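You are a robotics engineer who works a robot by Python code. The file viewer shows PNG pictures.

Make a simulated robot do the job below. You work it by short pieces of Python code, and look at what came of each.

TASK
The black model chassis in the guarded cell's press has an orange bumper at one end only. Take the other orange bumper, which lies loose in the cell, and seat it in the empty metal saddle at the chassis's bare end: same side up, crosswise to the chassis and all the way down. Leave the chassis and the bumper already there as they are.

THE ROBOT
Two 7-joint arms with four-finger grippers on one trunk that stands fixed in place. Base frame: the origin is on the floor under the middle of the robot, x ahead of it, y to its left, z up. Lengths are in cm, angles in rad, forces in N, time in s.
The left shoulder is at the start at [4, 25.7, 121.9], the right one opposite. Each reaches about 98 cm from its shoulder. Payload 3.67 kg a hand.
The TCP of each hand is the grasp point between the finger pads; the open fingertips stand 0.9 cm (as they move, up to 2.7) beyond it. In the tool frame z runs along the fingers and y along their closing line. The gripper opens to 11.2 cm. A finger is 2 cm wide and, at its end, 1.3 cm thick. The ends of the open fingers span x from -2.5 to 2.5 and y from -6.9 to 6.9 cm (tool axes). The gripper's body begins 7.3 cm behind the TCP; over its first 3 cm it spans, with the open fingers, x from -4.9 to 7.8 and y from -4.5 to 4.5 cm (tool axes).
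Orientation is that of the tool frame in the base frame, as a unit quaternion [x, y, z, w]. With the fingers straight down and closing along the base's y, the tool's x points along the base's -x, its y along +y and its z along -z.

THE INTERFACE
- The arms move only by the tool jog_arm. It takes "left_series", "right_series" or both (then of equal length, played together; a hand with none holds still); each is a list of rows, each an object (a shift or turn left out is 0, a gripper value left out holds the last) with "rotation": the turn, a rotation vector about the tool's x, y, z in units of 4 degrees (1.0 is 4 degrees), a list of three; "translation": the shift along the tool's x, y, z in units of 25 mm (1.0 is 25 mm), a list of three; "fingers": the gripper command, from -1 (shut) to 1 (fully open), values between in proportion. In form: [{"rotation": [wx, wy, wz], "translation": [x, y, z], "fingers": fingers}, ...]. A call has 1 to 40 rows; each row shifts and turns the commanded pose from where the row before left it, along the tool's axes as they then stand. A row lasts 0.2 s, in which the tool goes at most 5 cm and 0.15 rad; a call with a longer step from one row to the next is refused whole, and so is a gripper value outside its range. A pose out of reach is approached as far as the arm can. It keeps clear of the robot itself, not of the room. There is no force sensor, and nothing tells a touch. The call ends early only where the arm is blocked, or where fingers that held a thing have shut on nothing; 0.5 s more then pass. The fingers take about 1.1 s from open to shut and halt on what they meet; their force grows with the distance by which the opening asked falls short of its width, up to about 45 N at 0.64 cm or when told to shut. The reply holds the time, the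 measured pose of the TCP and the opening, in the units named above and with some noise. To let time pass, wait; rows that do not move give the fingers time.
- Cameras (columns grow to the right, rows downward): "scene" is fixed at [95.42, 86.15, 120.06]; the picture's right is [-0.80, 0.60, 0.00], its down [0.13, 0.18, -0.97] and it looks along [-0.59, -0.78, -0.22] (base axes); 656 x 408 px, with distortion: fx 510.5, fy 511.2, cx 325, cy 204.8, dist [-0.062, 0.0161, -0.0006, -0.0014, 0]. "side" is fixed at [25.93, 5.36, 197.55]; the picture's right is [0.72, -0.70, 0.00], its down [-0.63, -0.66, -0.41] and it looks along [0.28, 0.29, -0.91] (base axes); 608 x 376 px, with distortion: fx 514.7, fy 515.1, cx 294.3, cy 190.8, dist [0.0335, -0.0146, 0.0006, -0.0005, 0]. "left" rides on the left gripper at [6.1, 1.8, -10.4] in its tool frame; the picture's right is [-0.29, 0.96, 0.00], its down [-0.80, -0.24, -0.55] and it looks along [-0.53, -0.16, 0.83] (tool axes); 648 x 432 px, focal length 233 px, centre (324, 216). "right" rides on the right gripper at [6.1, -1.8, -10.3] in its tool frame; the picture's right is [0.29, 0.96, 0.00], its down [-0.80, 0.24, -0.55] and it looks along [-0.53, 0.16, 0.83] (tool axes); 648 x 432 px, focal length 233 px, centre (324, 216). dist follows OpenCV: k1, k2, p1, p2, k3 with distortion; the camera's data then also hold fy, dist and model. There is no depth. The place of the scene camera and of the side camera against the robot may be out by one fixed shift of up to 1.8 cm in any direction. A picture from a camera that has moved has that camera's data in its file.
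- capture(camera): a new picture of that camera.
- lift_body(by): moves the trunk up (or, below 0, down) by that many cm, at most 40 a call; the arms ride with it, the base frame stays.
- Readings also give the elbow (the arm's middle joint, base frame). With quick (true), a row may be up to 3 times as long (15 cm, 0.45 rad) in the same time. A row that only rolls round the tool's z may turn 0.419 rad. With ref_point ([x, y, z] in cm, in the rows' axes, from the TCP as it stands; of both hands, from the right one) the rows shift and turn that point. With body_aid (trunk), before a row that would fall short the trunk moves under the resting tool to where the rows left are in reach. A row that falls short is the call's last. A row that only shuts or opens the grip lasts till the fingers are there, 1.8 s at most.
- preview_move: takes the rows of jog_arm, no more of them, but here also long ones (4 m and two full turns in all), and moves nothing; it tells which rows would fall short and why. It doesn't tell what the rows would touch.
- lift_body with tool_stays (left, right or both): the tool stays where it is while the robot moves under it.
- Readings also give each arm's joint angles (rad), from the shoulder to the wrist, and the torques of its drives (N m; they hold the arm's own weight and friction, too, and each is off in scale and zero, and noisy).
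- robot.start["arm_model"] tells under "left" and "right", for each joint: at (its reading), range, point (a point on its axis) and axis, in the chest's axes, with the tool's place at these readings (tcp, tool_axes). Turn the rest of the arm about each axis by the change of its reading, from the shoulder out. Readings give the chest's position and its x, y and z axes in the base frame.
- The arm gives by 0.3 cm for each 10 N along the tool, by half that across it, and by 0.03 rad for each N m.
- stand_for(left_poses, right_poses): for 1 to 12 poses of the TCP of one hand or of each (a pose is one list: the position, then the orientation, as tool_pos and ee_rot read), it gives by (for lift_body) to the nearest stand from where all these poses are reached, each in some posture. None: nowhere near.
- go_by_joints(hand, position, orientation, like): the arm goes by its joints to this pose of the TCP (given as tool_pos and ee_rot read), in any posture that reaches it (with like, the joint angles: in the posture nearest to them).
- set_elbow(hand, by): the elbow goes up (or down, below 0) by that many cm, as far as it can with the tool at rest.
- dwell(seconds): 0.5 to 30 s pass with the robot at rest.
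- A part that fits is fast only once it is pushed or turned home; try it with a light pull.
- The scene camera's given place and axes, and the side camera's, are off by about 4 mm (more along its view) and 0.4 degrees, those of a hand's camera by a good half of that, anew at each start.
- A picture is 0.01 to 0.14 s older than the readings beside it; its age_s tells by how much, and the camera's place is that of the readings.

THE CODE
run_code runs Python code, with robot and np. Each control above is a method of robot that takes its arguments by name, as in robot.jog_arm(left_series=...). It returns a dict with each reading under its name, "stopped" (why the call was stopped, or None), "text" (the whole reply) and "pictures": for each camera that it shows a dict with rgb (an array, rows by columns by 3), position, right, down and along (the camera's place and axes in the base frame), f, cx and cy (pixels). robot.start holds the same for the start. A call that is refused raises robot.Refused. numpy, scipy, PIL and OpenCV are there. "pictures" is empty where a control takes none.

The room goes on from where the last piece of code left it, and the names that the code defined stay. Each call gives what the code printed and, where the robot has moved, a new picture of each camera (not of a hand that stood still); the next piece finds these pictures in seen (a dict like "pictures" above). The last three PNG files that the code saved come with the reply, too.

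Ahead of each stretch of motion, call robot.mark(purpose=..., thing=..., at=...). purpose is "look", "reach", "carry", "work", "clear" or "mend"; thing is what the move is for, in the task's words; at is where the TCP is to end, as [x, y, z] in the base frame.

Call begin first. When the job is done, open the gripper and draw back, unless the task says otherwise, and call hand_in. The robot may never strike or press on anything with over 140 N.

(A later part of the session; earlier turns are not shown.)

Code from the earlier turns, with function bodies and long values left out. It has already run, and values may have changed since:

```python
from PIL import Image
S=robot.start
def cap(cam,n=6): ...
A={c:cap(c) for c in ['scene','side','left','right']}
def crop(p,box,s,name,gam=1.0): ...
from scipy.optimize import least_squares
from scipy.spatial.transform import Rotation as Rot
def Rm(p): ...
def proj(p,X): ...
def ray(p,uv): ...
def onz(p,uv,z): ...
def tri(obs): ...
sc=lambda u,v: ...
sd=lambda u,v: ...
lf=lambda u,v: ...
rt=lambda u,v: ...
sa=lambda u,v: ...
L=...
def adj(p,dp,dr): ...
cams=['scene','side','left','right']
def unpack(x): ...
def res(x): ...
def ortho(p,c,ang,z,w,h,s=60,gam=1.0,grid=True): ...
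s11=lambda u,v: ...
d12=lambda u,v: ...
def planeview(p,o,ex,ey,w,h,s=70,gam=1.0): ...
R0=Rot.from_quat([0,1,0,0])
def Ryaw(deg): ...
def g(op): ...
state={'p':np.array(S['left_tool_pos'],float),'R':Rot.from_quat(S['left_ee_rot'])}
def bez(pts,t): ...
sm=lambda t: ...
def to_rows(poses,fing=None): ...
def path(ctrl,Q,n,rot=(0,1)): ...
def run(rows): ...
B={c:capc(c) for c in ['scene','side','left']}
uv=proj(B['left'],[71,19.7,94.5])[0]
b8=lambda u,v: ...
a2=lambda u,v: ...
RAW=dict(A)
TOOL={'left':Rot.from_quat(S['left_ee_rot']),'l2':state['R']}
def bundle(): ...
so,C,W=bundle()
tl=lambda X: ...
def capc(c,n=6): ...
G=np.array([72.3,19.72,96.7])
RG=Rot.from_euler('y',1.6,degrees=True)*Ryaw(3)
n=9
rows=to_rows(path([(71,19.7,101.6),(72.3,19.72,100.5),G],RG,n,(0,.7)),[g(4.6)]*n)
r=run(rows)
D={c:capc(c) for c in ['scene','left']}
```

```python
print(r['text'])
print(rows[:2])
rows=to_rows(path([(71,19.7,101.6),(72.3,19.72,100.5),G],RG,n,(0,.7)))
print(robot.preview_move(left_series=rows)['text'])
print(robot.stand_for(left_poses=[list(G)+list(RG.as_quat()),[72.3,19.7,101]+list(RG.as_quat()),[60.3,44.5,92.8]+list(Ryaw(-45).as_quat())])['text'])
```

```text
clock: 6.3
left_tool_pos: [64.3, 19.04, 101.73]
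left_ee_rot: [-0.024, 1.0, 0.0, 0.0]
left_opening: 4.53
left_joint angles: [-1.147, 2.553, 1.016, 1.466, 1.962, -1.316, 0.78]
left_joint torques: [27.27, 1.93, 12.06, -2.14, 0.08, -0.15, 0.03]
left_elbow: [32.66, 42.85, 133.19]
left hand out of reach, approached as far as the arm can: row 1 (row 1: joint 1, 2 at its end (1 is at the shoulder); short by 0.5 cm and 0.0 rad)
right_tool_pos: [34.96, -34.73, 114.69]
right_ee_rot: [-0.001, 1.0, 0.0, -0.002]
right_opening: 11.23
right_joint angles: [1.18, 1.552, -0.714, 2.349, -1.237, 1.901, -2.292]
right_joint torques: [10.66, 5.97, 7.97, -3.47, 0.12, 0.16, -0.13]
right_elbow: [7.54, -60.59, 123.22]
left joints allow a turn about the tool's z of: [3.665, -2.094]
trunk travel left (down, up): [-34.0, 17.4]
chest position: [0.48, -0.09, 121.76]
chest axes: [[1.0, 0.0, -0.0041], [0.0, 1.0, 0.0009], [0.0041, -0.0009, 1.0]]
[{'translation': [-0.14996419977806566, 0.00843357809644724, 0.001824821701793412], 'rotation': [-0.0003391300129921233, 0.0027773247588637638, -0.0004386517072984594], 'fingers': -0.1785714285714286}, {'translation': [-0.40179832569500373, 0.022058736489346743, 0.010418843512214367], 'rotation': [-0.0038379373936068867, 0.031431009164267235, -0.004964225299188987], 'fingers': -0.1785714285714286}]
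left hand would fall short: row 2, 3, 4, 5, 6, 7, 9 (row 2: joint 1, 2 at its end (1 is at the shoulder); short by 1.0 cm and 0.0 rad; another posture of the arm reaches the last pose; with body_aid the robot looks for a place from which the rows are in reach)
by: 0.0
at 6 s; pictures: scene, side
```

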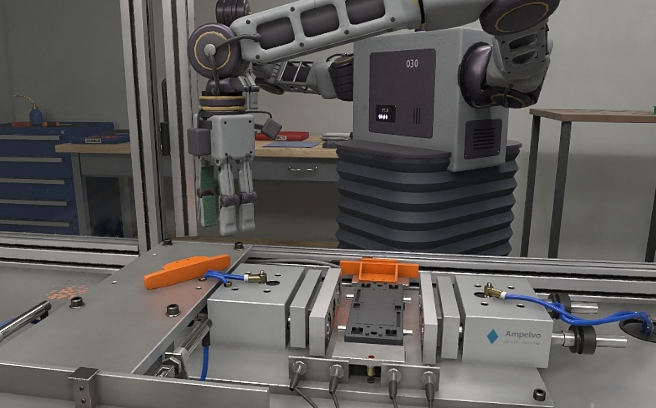

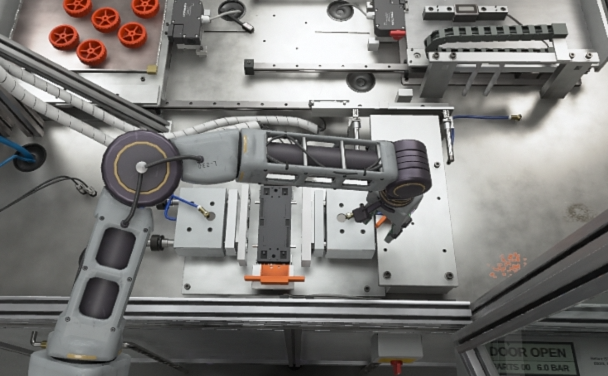

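```python
M=S['arm_model']['left']; q0=np.array(M['at']); rng=np.array(M['range'])
def fk(q,dz=0):
    R=np.eye(3); t=np.zeros(3); pts=[]
    for i in range(7):
        a=np.array(M['axis'][i]); p=np.array(M['point'][i]); pts.append(R@p+t)
        Ri=Rot.from_rotvec(a/np.linalg.norm(a)*(q[i]-q0[i])).as_matrix()
        t=R@(p-Ri@p)+t; R=R@Ri
    rr=state['r']; Cx=np.array(rr['chest axes']).T; cp=np.array(rr['chest position'])+[0,0,dz]
    return Cx@(R@np.array(M['tcp'])+t)+cp, Rot.from_matrix(Cx@R@np.array(M['tool_axes']).T), [Cx@p+cp for p in pts]
qc=np.array(r['left_joint angles']); print(fk(qc)[0],fk(qc)[2][3])
def ik(p,R,qi,q1,dz=0):
    def f(x):
        a,b,_=fk(np.r_[q1,x],dz); return np.r_[a-p,30*(b*R.inv()).as_rotvec()]
    s=least_squares(f,qi[1:]); return np.r_[q1,s.x],np.linalg.norm(s.fun)
for nm,p,R in [('now',state['p'],state['R']),('G',G,RG),('up',G+[0,0,4],RG),('place',np.array([60.3,44.5,92.8]),Ryaw(-45))]:
    q=qc.copy(); print(nm)
    for q1 in np.arange(-1.15,2.0,0.3):
        q,e=ik(p,R,q,q1); print('  ',q,round(e,2),fk(q)[2][3],'OK' if np.all((q>rng[:,0])&(q<rng[:,1])) else '')
```

```text
[ 64.06  18.99 101.95] [ 32.97  42.75 132.92]
now
   [-1.15  2.56  1.01  1.45  1.97 -1.31  0.77] 0.0 [ 33.11  42.55 132.86] OK
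   [-0.85  2.86  0.46  1.45  2.52 -1.03  0.53] 0.0 [ 31.85  33.77 142.21] 
   [-0.55  3.34  0.    1.71  3.37 -0.79  0.01] 5.87 [ 25.02  18.5  149.5 ] 
   [-0.25  3.59  0.    2.    3.71 -0.71 -0.19] 14.69 [ 15.22  10.14 151.67] 
   [ 0.05  4.91  0.    2.12  4.89 -1.35 -0.49] 19.03 [  7.77  -8.91 115.05] 
   [ 0.35  5.88  0.    1.97  5.79 -2.03 -0.15] 13.46 [18.3  11.92 92.52] 
   [ 0.65  6.09  0.    1.67  6.08 -2.23  0.02] 4.97 [27.62 18.89 96.32] 
   [ 0.95  6.61 -0.53  1.45  7.03 -2.14  0.6 ] 0.0 [ 33.28  35.36 104.45] 
   [ 1.25  6.88 -1.06  1.45  7.54 -1.85  0.79] 0.0 [ 33.78  42.94 113.69] 
   [ 1.55  6.95 -1.49  1.45  7.83 -1.63  0.83] 0.0 [ 33.73  44.85 121.49] 
   [ 1.85  6.92 -1.92  1.45  8.1  -1.42  0.81] 0.0 [ 33.39  44.02 129.06] 
G
   [-1.15  2.96  0.51  1.    2.55 -1.16  0.39] 0.0 [ 37.18  30.47 133.45] 
   [-0.85  3.26  0.    1.35  3.24 -0.87  0.08] 5.64 [ 32.6   21.36 142.41] 
   [-0.55  3.33  0.    1.73  3.36 -0.67  0.01] 14.59 [ 25.06  18.85 149.56] 
   [-0.25  3.72  0.    2.01  3.87 -0.65 -0.25] 23.49 [ 14.66   6.21 149.5 ] 
   [ 0.05  5.45  0.    2.05  5.4  -1.47 -0.32] 24.56 [ 8.58 -0.45 98.39] 
   [ 0.35  6.04  0.    1.83  6.01 -1.86 -0.02] 17.15 [18.88 17.07 90.91] 
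   [ 0.65  6.15  0.    1.5   6.16 -2.01  0.07] 8.7 [27.81 20.8  96.07] 
   [ 0.95  6.18 -0.    1.07  6.22 -2.03  0.11] 0.94 [ 34.49  22.01 104.11] 
   [ 1.25  6.66 -1.    1.    7.37 -1.78  0.55] 0.0 [ 36.72  35.85 112.85] 
   [ 1.55  6.73 -1.61  1.    7.88 -1.54  0.6 ] 0.0 [ 37.25  37.87 121.01] 
   [ 1.85  6.63 -2.24  1.    8.42 -1.29  0.53] 0.0 [ 37.37  35.03 129.25] 
up
   [-1.15  2.87  0.7   1.01  2.37 -1.27  0.46] 0.0 [ 36.66  32.97 133.6 ] 
   [-0.85  3.25  0.    1.27  3.23 -0.98  0.09] 3.98 [ 32.63  21.6  142.43] 
   [-0.55  3.31  0.    1.66  3.33 -0.76  0.03] 12.61 [ 25.13  19.62 149.68] 
   [-0.25  3.56  0.    1.96  3.65 -0.67 -0.15] 21.63 [ 15.36  11.31 152.2 ] 
   [ 0.05  5.12  0.    2.07  5.08 -1.34 -0.42] 25.4 [  8.11  -6.74 108.12] 
   [ 0.35  5.98  0.    1.89  5.94 -1.88 -0.06] 18.84 [18.71 15.2  91.4 ] 
   [ 0.65  6.13  0.    1.58  6.14 -2.06  0.05] 10.38 [27.77 20.35 96.12] 
   [ 0.95  6.18 -0.    1.16  6.22 -2.1   0.1 ] 2.28 [ 34.48  21.86 104.12] 
   [ 1.25  5.77  0.87  1.    5.25 -1.87 -0.26] 0.0 [ 35.02  10.37 113.76] 
   [ 1.55  5.66  1.5   1.    4.75 -1.64 -0.33] 0.0 [ 34.69   7.77 121.4 ] 
   [ 1.85  5.72  2.1   1.    4.29 -1.41 -0.29] 0.0 [ 34.71   9.22 128.84] 
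place
   [-1.15  2.12  0.82  1.49  1.83 -1.21 -0.44] 0.0 [ 23.74  54.24 128.18] OK
   [-0.85  2.5   0.18  1.49  2.41 -0.89 -0.67] 0.0 [ 27.71  46.18 138.22] OK
   [-0.55  2.42  0.    1.78  2.31 -0.76 -0.6 ] 7.26 [ 20.86  48.6  142.76] OK
   [-0.25  1.84  0.    1.93  1.71 -1.02 -0.41] 12.3 [  9.67  59.41 130.12] OK
   [ 0.05  1.11 -0.    1.91  1.13 -1.54 -0.48] 11.42 [  8.19  57.04 106.48] OK
   [ 0.35  0.65 -0.    1.73  0.69 -1.93 -0.68] 5.88 [16.77 46.92 96.77] OK
   [ 0.65  0.13  0.33  1.49 -0.12 -2.14 -1.19] 0.0 [27.61 31.05 96.05] 
   [ 0.95 -0.31  0.89  1.49 -0.9  -1.91 -1.64] 0.0 [ 33.21  17.24 103.57] OK
   [ 1.25 -0.45  1.31  1.49 -1.27 -1.66 -1.77] 0.0 [ 35.73  12.95 112.22] 
   [ 1.55 -0.47  1.7   1.49 -1.56 -1.43 -1.81] 0.0 [ 36.95  12.43 120.7 ] 
   [ 1.85 -0.37  2.11  1.49 -1.89 -1.17 -1.77] 0.0 [ 37.08  15.24 129.5 ] OK
at 6 s; pictures: none, as the robot has not moved
```

```python
for dz in [10,17,-10,-14,-18,-22,-26,-30]:
    out=[]
    for nm,p,R in [('now',state['p'],state['R']),('G',G,RG),('up',G+[0,0,4],RG),('place',np.array([60.3,44.5,92.8]),Ryaw(-45))]:
        q,e=ik(p,R,qc,-1.13,dz); print(dz,nm,q,round(e,2),fk(q,dz)[2][3],'OK' if np.all((q>rng[:,0])&(q<rng[:,1])) else '')
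RR=capc('right')
crop(RR,(140,90,460,340),4,'a.png')
crop(A['scene'],(100,0,300,260),4,'b.png')
```

```text
10 now [-1.13  2.72  0.69  1.43  2.15 -1.01  0.7 ] 0.0 [ 35.05  38.08 143.59] 
10 G [-1.13  3.24  0.    1.14  3.2  -0.84  0.11] 3.01 [ 37.23  21.91 143.79] 
10 up [-1.13  3.24  0.    1.05  3.2  -0.96  0.11] 1.14 [ 37.24  22.03 143.79] 
10 place [-1.13  2.4   0.38  1.4   2.2  -0.83 -0.57] 0.0 [ 29.68  48.38 140.52] OK
17 now [-1.13  2.97  0.36  1.37  2.55 -0.76  0.51] 0.0 [ 37.01  30.47 150.92] 
17 G [-1.13  3.25  0.    1.28  3.22 -0.65  0.1 ] 6.95 [ 37.21  21.66 150.78] 
17 up [-1.13  3.25  0.    1.2   3.21 -0.76  0.1 ] 4.6 [ 37.22  21.8  150.78] 
17 place [-1.13  2.7   0.    1.44  2.79 -0.52 -0.89] 3.01 [ 34.35  40.53 149.46] 
-10 now [-1.13  2.53  1.22  1.4   1.94 -1.54  0.77] 0.0 [ 32.32  43.2  123.83] OK
-10 G [-1.13  2.82  0.85  0.98  2.26 -1.41  0.49] 0.0 [ 36.    34.29 124.44] 
-10 up [-1.13  2.8   0.96  0.95  2.18 -1.51  0.5 ] 0.0 [ 35.8   34.72 124.66] 
-10 place [-1.13  2.05  1.06  1.51  1.78 -1.47 -0.43] 0.0 [ 21.88  55.37 118.43] OK
-14 now [-1.13  2.54  1.3   1.36  1.92 -1.64  0.77] 0.0 [ 32.35  42.95 120.14] OK
-14 G [-1.13  2.8   0.96  0.95  2.18 -1.51  0.5 ] 0.0 [ 35.8   34.72 120.66] 
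-14 up [-1.13  2.8   1.07  0.89  2.12 -1.6   0.5 ] 0.0 [ 35.73  34.54 120.94] 
-14 place [-1.13  2.05  1.15  1.49  1.77 -1.56 -0.43] 0.0 [ 21.73  55.4  114.66] OK
-18 now [-1.13  2.55  1.39  1.3   1.91 -1.73  0.76] 0.0 [ 32.54  42.35 116.53] OK
-18 G [-1.13  2.8   1.07  0.89  2.12 -1.6   0.5 ] 0.0 [ 35.73  34.54 116.94] 
-18 up [-1.13  2.82  1.16  0.82  2.06 -1.7   0.49] 0.0 [ 35.8   33.78 117.27] 
-18 place [-1.13  2.05  1.24  1.47  1.76 -1.65 -0.43] 0.0 [ 21.88  55.23 111.03] OK
-22 now [-1.13  2.58  1.48  1.23  1.88 -1.82  0.75] 0.0 [ 32.87  41.4  112.99] 
-22 G [-1.13  2.82  1.16  0.82  2.06 -1.7   0.49] 0.0 [ 35.8   33.78 113.27] 
-22 up [-1.13  2.86  1.25  0.71  2.   -1.8   0.46] 0.0 [ 35.98  32.29 113.66] 
-22 place [-1.13  2.07  1.33  1.43  1.76 -1.74 -0.44] 0.0 [ 22.3   54.85 107.52] OK
-26 now [-1.13  2.63  1.57  1.15  1.84 -1.92  0.73] 0.0 [ 33.33  40.05 109.53] 
-26 G [-1.13  2.86  1.25  0.71  2.   -1.8   0.46] 0.0 [ 35.98  32.29 109.66] 
-26 up [-1.13  2.93  1.35  0.55  1.92 -1.89  0.4 ] 0.0 [ 36.24  29.66 110.1 ] 
-26 place [-1.13  2.1   1.41  1.38  1.75 -1.83 -0.45] 0.0 [ 22.97  54.26 104.13] OK
-30 now [-1.13  2.68  1.67  1.04  1.78 -2.01  0.7 ] 0.0 [ 33.89  38.21 106.15] 
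-30 G [-1.13  2.93  1.35  0.55  1.92 -1.89  0.4 ] 0.0 [ 36.24  29.66 106.1 ] 
-30 up [-1.13  3.13  1.41  0.17  1.81 -2.    0.22] 0.18 [ 36.29  22.82 106.34] 
-30 place [-1.13  2.14  1.5   1.31  1.73 -1.92 -0.46] 0.0 [ 23.86  53.44 100.86] OK
at 6 s; pictures: a.png, b.png
```

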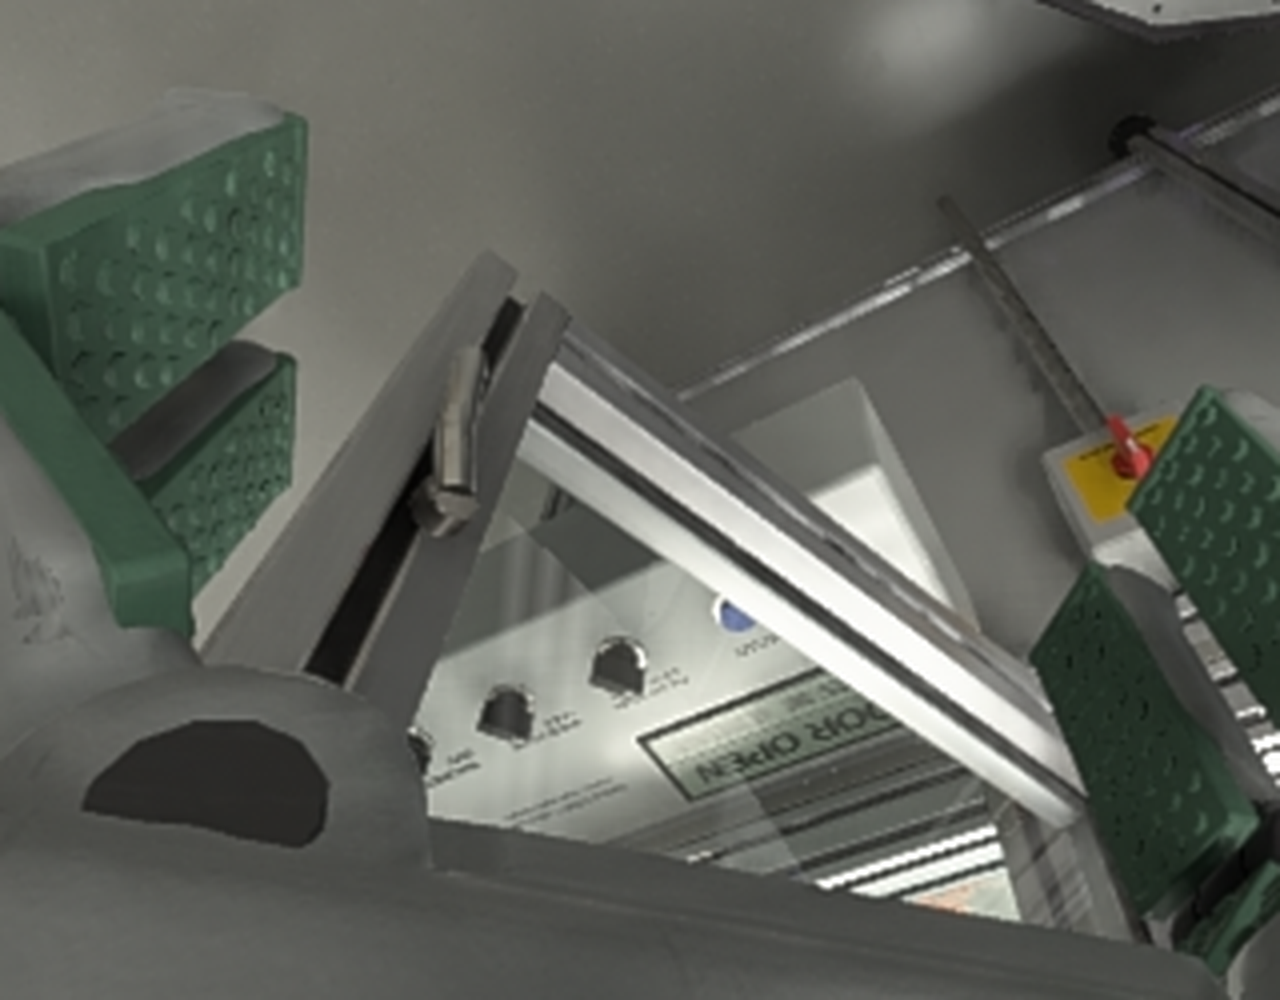

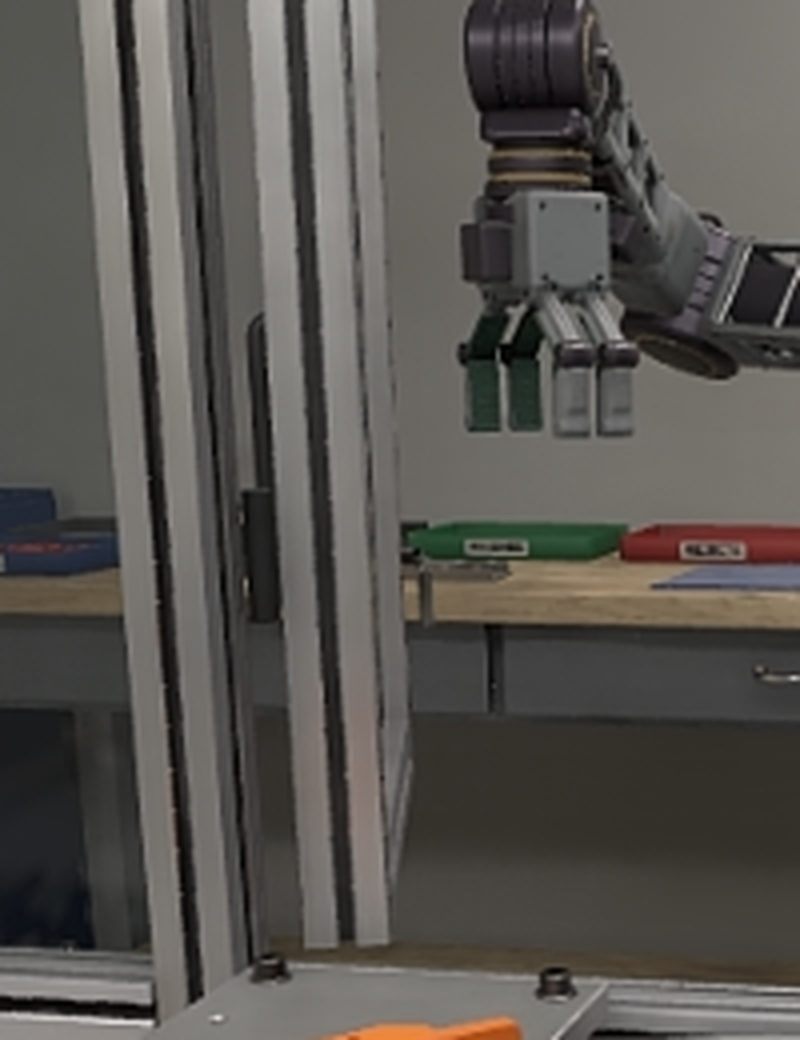

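```python
def Rl(yaw,lean): return Rot.from_euler('z',yaw,degrees=True)*Rot.from_euler('y',-lean,degrees=True)*R0
off=state['p']-fk(qc)[0]; print(off)
for lean in [18,20,22,24,26,28]:
    Q=Rl(3,lean); corner=np.array([70.25,19.62,94.05]); p=corner-Q.apply([2.5,0,2.65])
    q,e=ik(p-off,Q,qc,-1.14); q2,e2=ik(p-off+[0,0,4],Q,qc,-1.14); print(lean,p,q,e,q2)
# fingertip corners in the tool frame, from the hand camera (pad planes at +-opening/2)
def totool(p):
    q=dict(p); q['position']=state['R'].inv().apply(p['position']-state['p'])
    for k in ['right','down','along']: q[k]=state['R'].inv().apply(p[k])
    return q
T=totool(D['left']); print(T['position'])
for uv,y in [((303,333),-1),((357,443),-1),((379,502),-1),((420,595),-1),((622,240),1)]:
    d=ray(T,(200+uv[0]/4,80+uv[1]/4)); print(T['position']+d*(y*4.53/2-T['position'][1])/d[1], T['position']+d*(2.55-T['position'][2])/d[2])
for s_,l_ in [((636,212),(420,595)),((736,197),(379,502))]:
    X,rr=tri([(D['scene'],(125+s_[0]/8,200+s_[1]/8)),(D['left'],(200+l_[0]/4,80+l_[1]/4))]); print('tip',tl(X),rr)
```

```text
[ 0.24  0.05 -0.22]
18 [71.81 19.7  97.34] [-1.14  2.63  0.85  1.43  1.79 -0.94  0.87] 2.914848731178693e-14 [-1.14  2.58  0.96  1.44  1.75 -1.05  0.85]
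20 [71.69 19.7  97.4 ] [-1.14  2.61  0.86  1.47  1.72 -0.93  0.91] 4.7748773085590347e-14 [-1.14  2.56  0.97  1.48  1.7  -1.03  0.89]
22 [71.57 19.69 97.44] [-1.14  2.59  0.87  1.51  1.66 -0.91  0.96] 3.6442532552967967e-14 [-1.14  2.54  0.97  1.51  1.64 -1.02  0.93]
24 [71.45 19.68 97.49] [-1.14  2.57  0.87  1.54  1.59 -0.9   1.01] 3.5942533067659667e-14 [-1.14  2.52  0.98  1.55  1.58 -1.    0.97]
26 [71.33 19.68 97.53] [-1.14  2.55  0.88  1.57  1.53 -0.88  1.06] 3.292604242612653e-14 [-1.14  2.51  0.98  1.58  1.53 -0.99  1.02]
28 [71.21 19.67 97.56] [-1.14  2.54  0.88  1.61  1.46 -0.87  1.11] 7.071662286452338e-14 [-1.14  2.49  0.99  1.61  1.47 -0.97  1.06]
[  6.17   1.82 -10.42]
[ 2.26 -2.27  2.55] [ 2.26 -2.27  2.55]
[ 0.23 -2.27  2.86] [ 0.36 -2.17  2.55]
[-0.81 -2.27  2.69] [-0.74 -2.22  2.55]
[-2.83 -2.27  2.74] [-2.7  -2.21  2.55]
[ 3.41  2.27 -1.34] [2.23 2.45 2.55]
tip [-2.71 -2.22  2.5 ] [array([0.23, 0.16]), array([-0.17,  0.57])]
tip [-0.72 -2.21  2.53] [array([-0.04, -0.02]), array([ 0.03, -0.11])]
at 6 s; pictures: none, as the robot has not moved
```

```python
LEAN=27
RG=Rl(3,LEAN); G=np.array([70.4,19.62,94.0])-RG.apply([2.27,0,2.65]); print(G)
n=10
p0,Rs=state['p'],state['R']; rv=(Rs.inv()*RG).as_rotvec()
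w0=p0-Rs.apply([0,0,22.2]); w1=G-RG.apply([0,0,22.2])
ps=[]
for i in range(1,n+1):
    t=i/n; a=sm(t/0.75); b=sm(t); Q=Rs*Rot.from_rotvec(rv*a)
    w=w0+(w1-w0)*np.array([sm(t/0.65),a,0.45*a+0.55*sm((t-.35)/.65)])
    ps.append((w+Q.apply([0,0,22.2]),Q))
for p,Q in ps: print(p,p+Q.apply([2.27,0,2.6]),ik(p-off,Q,qc,-1.14)[0][:3])
rows=to_rows(ps)
print(robot.preview_move(left_series=rows)['text'])
keep=dict(state); state['p'],state['R']=ps[-1]
RP=Rl(-45,LEAN+1.6); Pp=np.array([59.5,45.3,96.5])
ps2=path([G+[0,0,7],G+[-2,6,6],Pp+[0,0,6],Pp],RP,16,(0.12,.9)); state.update(keep)
print(robot.preview_move(left_series=to_rows(ps+ps2+[(Pp-[0,0,3],RP)]))['text'])
```

```text
[71.22 19.66 97.39]
[ 64.61  19.07 101.59] [62.4  18.96 98.94] [-1.14  2.55  1.  ]
[ 65.42  19.15 101.27] [63.38 19.05 98.49] [-1.14  2.54  1.  ]
[ 66.57  19.26 100.96] [64.76 19.17 98.03] [-1.14  2.53  1.  ]
[ 67.87  19.38 100.74] [66.35 19.31 97.64] [-1.14  2.52  0.99]
[ 69.16  19.5  100.31] [67.92 19.44 97.09] [-1.14  2.51  0.98]
[70.29 19.6  99.73] [69.29 19.55 96.43] [-1.14  2.51  0.95]
[71.1  19.66 99.01] [70.24 19.61 95.67] [-1.14  2.52  0.92]
[71.22 19.66 98.23] [70.38 19.62 94.88] [-1.14  2.53  0.9 ]
[71.22 19.66 97.63] [70.38 19.62 94.28] [-1.14  2.54  0.88]
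[71.22 19.66 97.39] [70.38 19.62 94.04] [-1.14  2.55  0.88]
every row is in reach
every row is in reach
at 6 s; pictures: scene, side
```

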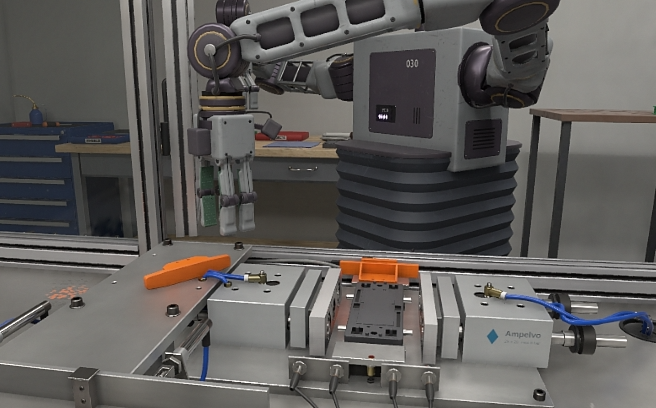

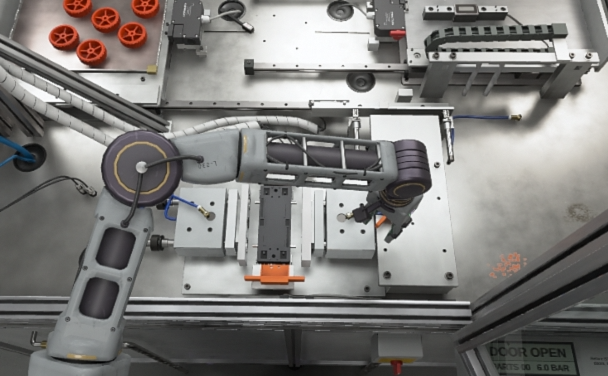

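```python
def run(rows):
    r=robot.jog_arm(left_series=rows)
    state['p']=np.array(r['left_tool_pos'],float); state['R']=Rot.from_quat(r['left_ee_rot']); state['r']=r
    print(r['stopped'],r['clock'],state['p'],'yaw,pitch,roll',(state['R']*R0.inv()).as_euler('ZYX',degrees=True),r['left_opening'],r['left_joint angles'],r['left_joint torques'])
    for l in r['text'].split('\n'):
        if 'short' in l or 'block' in l: print('!!',l)
    return r
robot.mark(purpose='reach',thing='loose orange bumper',at=G.tolist())
r=run(rows)
D={c:capc(c) for c in ['scene','left','side']}
print('corner',state['p']+state['R'].apply([2.27,0,2.55]))
crop(D['left'],(200,40,480,300),4,'a.png')
crop(D['scene'],(125,200,265,310),8,'b.png')
```

```text
None 8.6 [71.26 19.67 97.34] yaw,pitch,roll [  3.26 -27.06  -0.31] 4.53 [-1.148, 2.538, 0.888, 1.592, 1.48, -0.88, 1.094] [26.91, 2.54, 12.73, -2.23, -0.56, 0.23, 0.09]
corner [70.4  19.61 94.04]
at 9 s; pictures: scene, left, side, a.png, b.png
```

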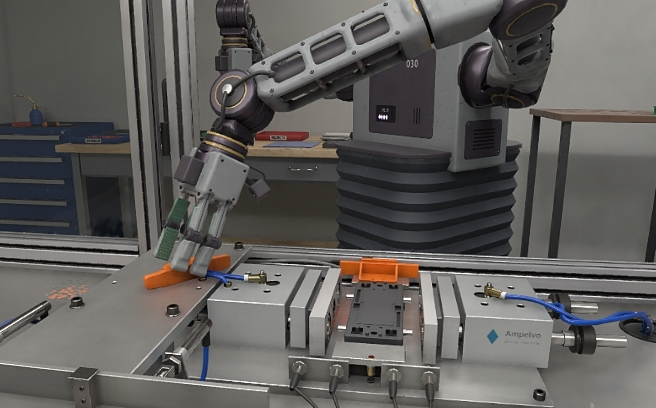

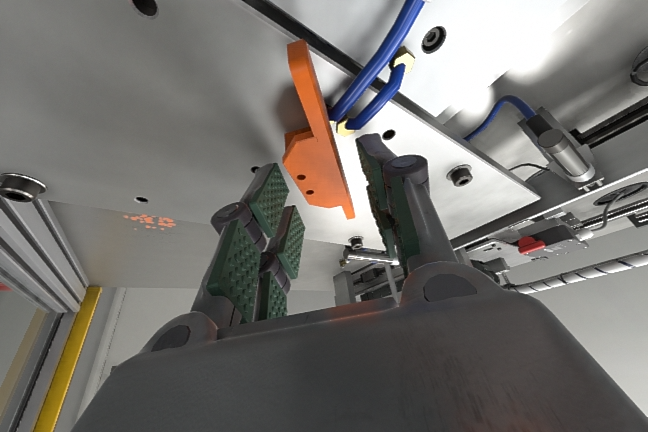

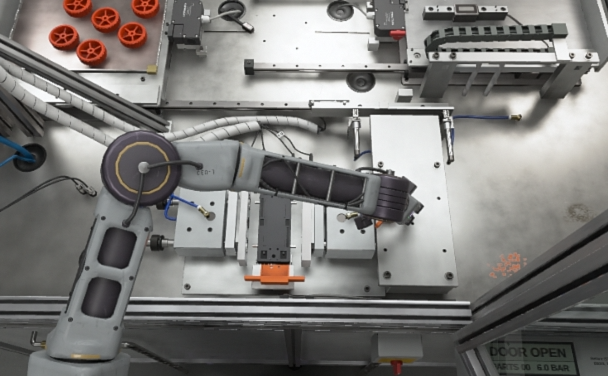

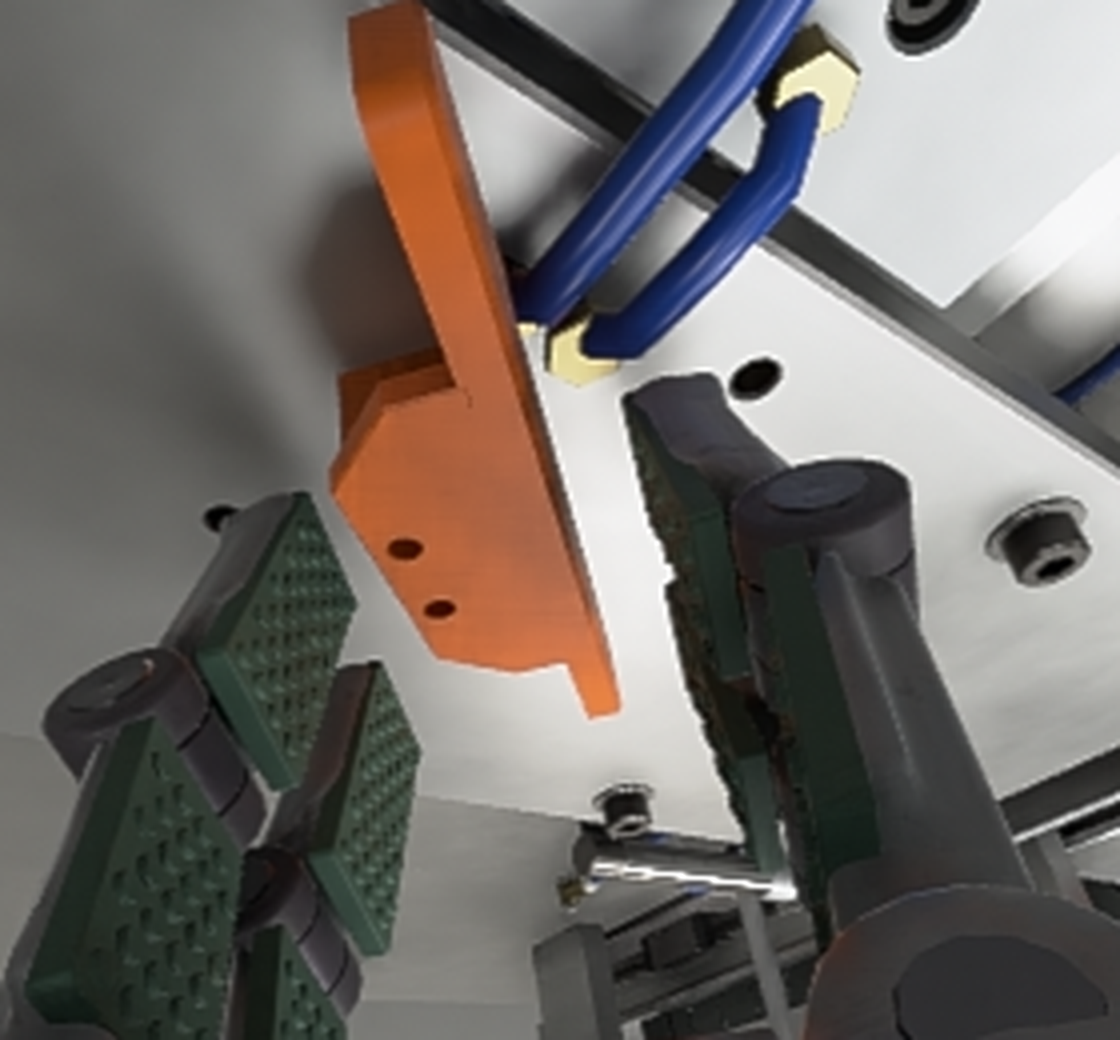

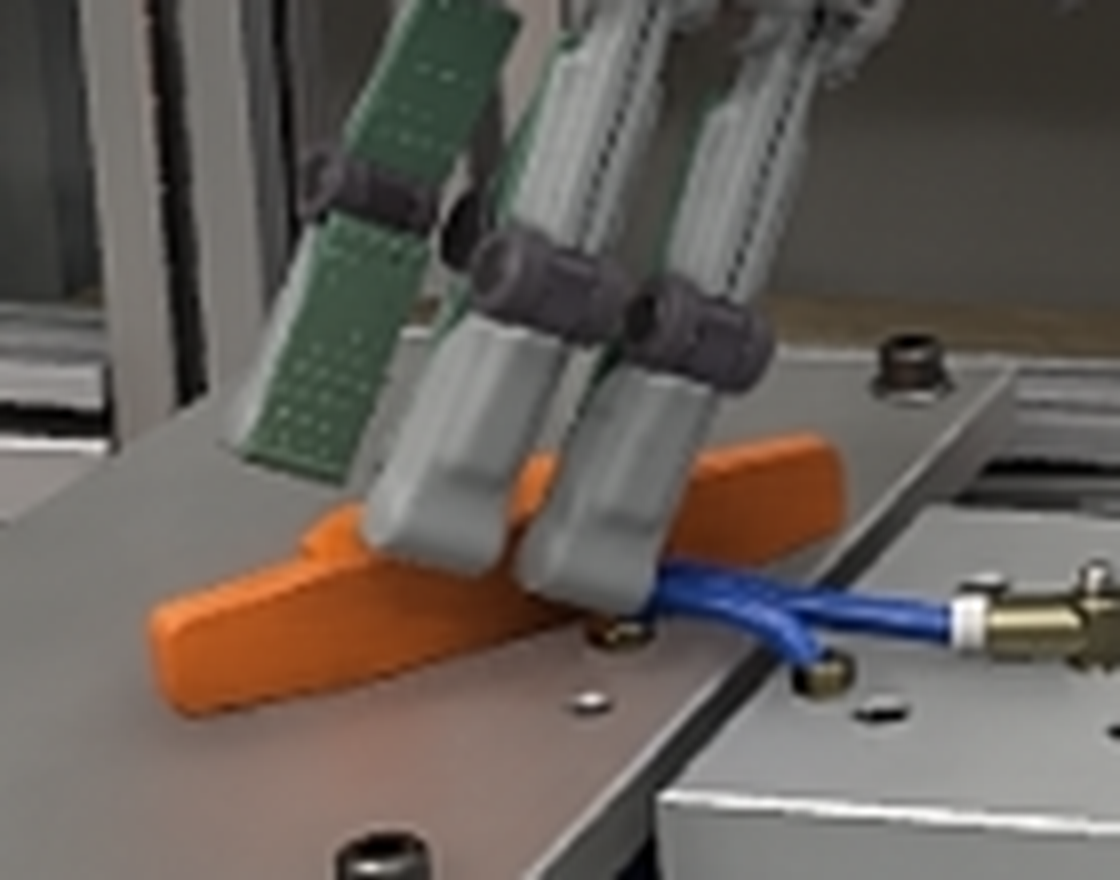

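```python
l4=lambda u,v:(200+u/4,40+v/4)
pre={'bh1':l4(440,609),'bh2':l4(405,549),'t1':l4(335,497),'t2':l4(436,657),'foot':l4(338,376),'s1':l4(383,407),'s2':l4(522,672),'e1':l4(621,709),'e2':l4(589,718)}
prv={'bh1':b8(442,789),'bh2':b8(407,687),'t1':b8(333,603),'t2':b8(430,877),'foot':b8(346,497),'s1':b8(405,496),'s2':b8(538,918),'e1':b8(696,1027),'e2':b8(650,1040)}
BP={}
for k in pre:
    X,rr=tri([(D['left'],pre[k]),(C['l2'],prv[k])]); BP[k]=X; print(k,X,rr)
robot.mark(purpose='reach',thing='loose orange bumper',at=G.tolist())
r=run([{'fingers':g(1.8)}])
E={c:capc(c) for c in ['scene','left']}
crop(E['left'],(200,40,480,300),4,'a.png')
crop(E['scene'],(125,200,265,310),8,'b.png')
```

```text
bh1 [71.88 18.94 95.85] [array([-0.84, -0.06]), array([0.54, 0.08])]
bh2 [70.33 18.86 95.92] [array([-1.03, -0.15]), array([0.61, 0.13])]
t1 [69.07 18.34 95.95] [array([-1.46, -0.4 ]), array([0.8 , 0.28])]
t2 [73.28 18.52 95.72] [array([-0.7 , -0.05]), array([0.47, 0.07])]
foot [68.99 18.53 93.98] [array([-0.86, -0.33]), array([0.46, 0.2 ])]
s1 [67.94 19.33 95.96] [array([-1.09, -0.27]), array([0.57, 0.17])]
s2 [74.17 19.71 95.79] [array([-1.44,  0.08]), array([1.01, 0.  ])]
e1 [76.86 21.27 95.43] [array([-0.44,  0.06]), array([ 0.33, -0.03])]
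e2 [76.98 20.65 95.41] [array([-0.24,  0.02]), array([ 0.18, -0.01])]
None 9.4 [71.22 19.83 97.32] yaw,pitch,roll [  3.26 -27.06  -0.31] 2.74 [-1.148, 2.538, 0.888, 1.593, 1.482, -0.881, 1.093] [26.56, 3.07, 12.19, -2.62, -0.42, 0.11, -0.03]
at 9 s; pictures: scene, left, side, a.png, b.png
```

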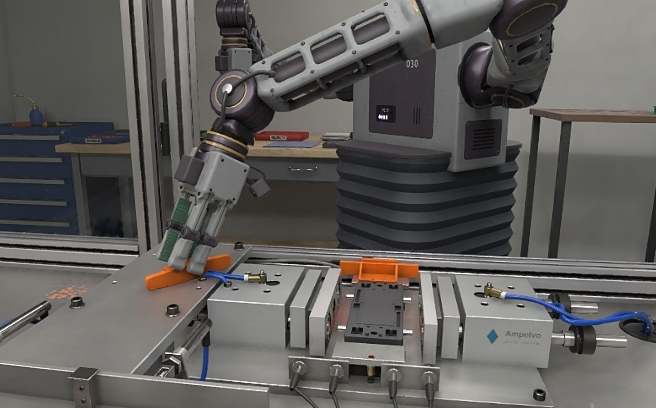

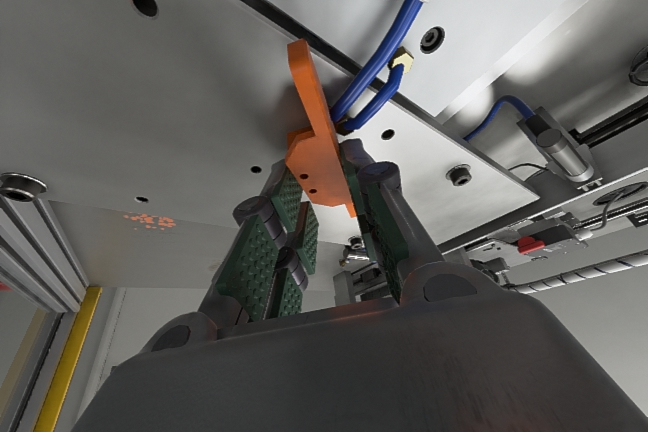

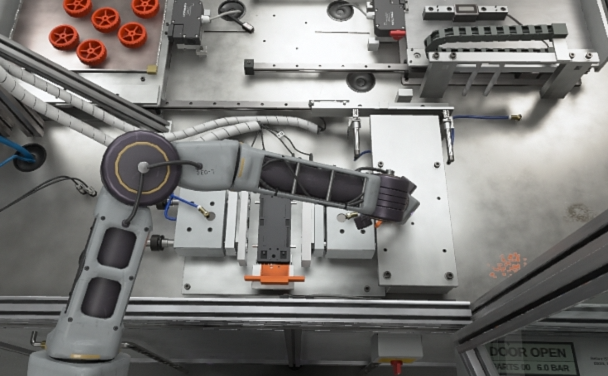

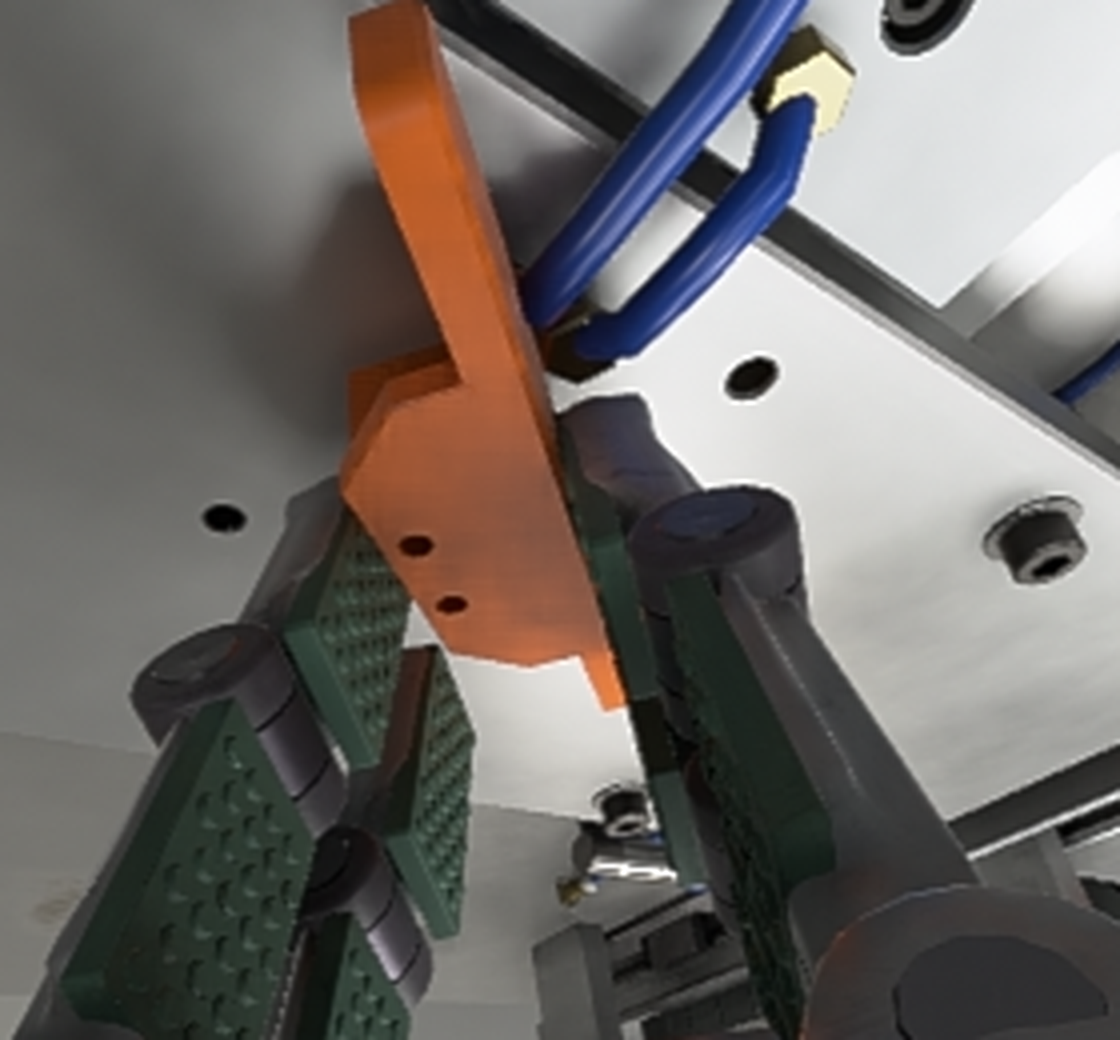

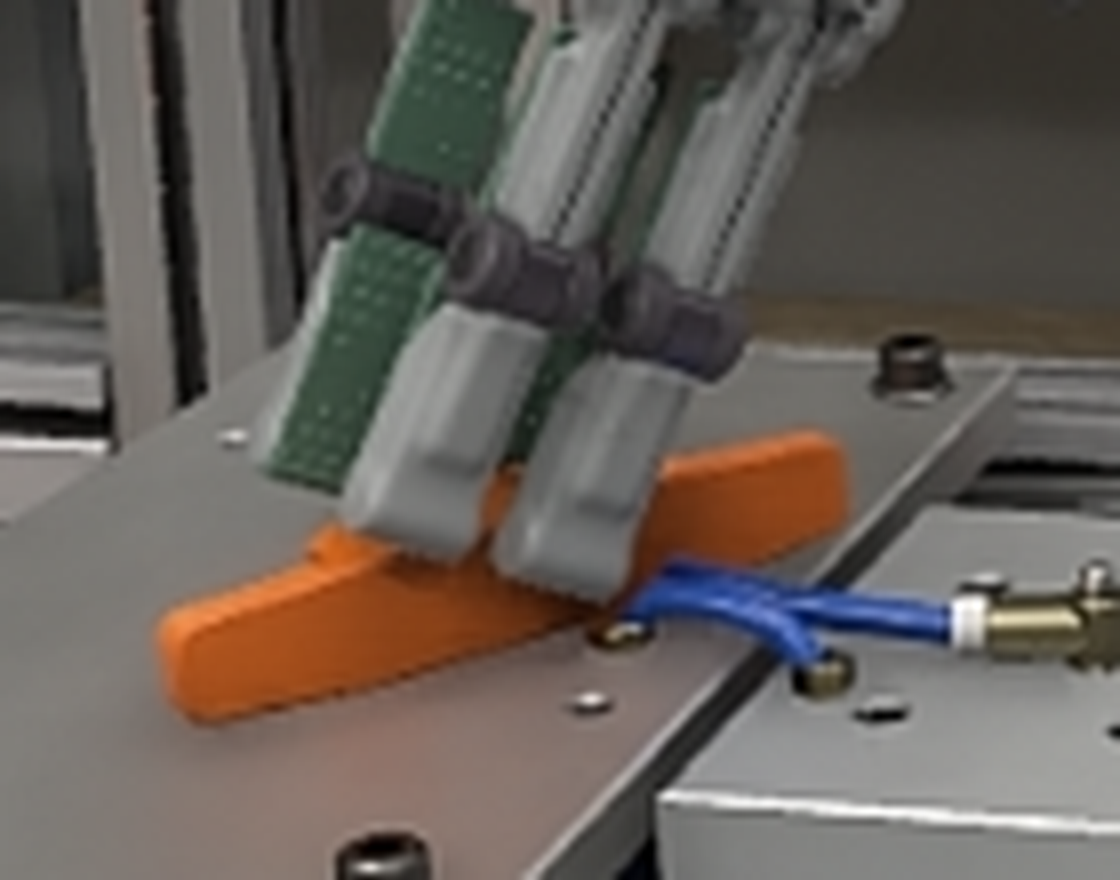

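```python
mid=(W['h1']+W['h2'])/2; d=W['h1']-W['h2']; ang=np.degrees(np.arctan2(d[1],d[0])); print(mid,ang)
eu=np.array([np.cos(np.radians(ang)),np.sin(np.radians(ang)),0]); ev=np.array([-eu[1],eu[0],0])
def uvz(u,v,z): return np.array([mid[0],mid[1],z])+u*eu+v*ev
def touv(X): return np.array([(X-mid)@eu,(X-mid)@ev,X[2]])
print([touv(W[k]) for k in ['sadA','sadB','red','chA','chB']])
Rb=Rot.from_euler('ZY',[3.26,2.0],degrees=True); pb=np.array([71.4,19.8,93.15])
pb_t=tl(pb); Rb_t=state['R'].inv()*Rb
def tool_for(pb,Rb):
    Q=Rb*Rb_t.inv(); return pb-Q.apply(pb_t),Q
Rgoal=Rot.from_euler('z',ang-90,degrees=True)
Pp,RP=tool_for(uvz(11.5,-0.2,89.43+2.5),Rgoal); print(Pp)
p0=state['p']
ps=path([p0+[-.3,0,6.5],p0+[-1,2,7],Pp+[1,-2,7],Pp+[0,0,5],Pp],RP,18,(0.12,.85))
for p,Q in ps: print(p+Q.apply(pb_t))
rows=to_rows(ps)
pv=robot.preview_move(left_series=rows)['text']; print(pv)
if 'every row' in pv:
    robot.mark(purpose='carry',thing='loose orange bumper',at=Pp.tolist())
    r=run(rows)
    F={c:capc(c) for c in ['scene','left','side']}
    crop(F['left'],(140,0,480,300),4,'a.png')
    crop(F['scene'],(295,270,445,390),8,'b.png')
    crop(F['side'],(220,130,340,220),9,'c.png')
```

```text
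[51.33 37.45 89.82] 44.94456419385363
[array([13.49, -4.45, 89.41]), array([13.45,  3.78, 89.45]), array([12.91, -0.01, 89.43]), array([ 9.06, -3.47, 89.73]), array([ 8.76,  3.53, 89.64])]
[59.41 45.69 96.09]
[71.38 19.8  93.46]
[71.33 19.84 94.34]
[71.17 20.1  95.69]
[70.7  21.04 97.14]
[69.9  22.79 98.12]
[68.92 24.97 98.62]
[67.85 27.37 98.84]
[66.7  29.91 98.86]
[65.53 32.51 98.72]
[64.35 35.09 98.45]
[63.2  37.6  98.04]
[62.12 39.96 97.48]
[61.15 42.09 96.74]
[60.35 43.83 95.73]
[59.84 44.96 94.42]
[59.64 45.36 93.12]
[59.61 45.43 92.24]
[59.61 45.44 91.93]
every row is in reach
None 14.1 [59.39 45.53 96.38] yaw,pitch,roll [-44.95 -29.15  -0.49] 2.74 [-0.843, 1.812, 0.588, 1.676, 2.046, -0.874, -0.707] [18.02, 12.96, 13.74, 0.8, 0.41, 0.57, 0.06]
at 14 s; pictures: scene, left, side, a.png, b.png, c.png
```

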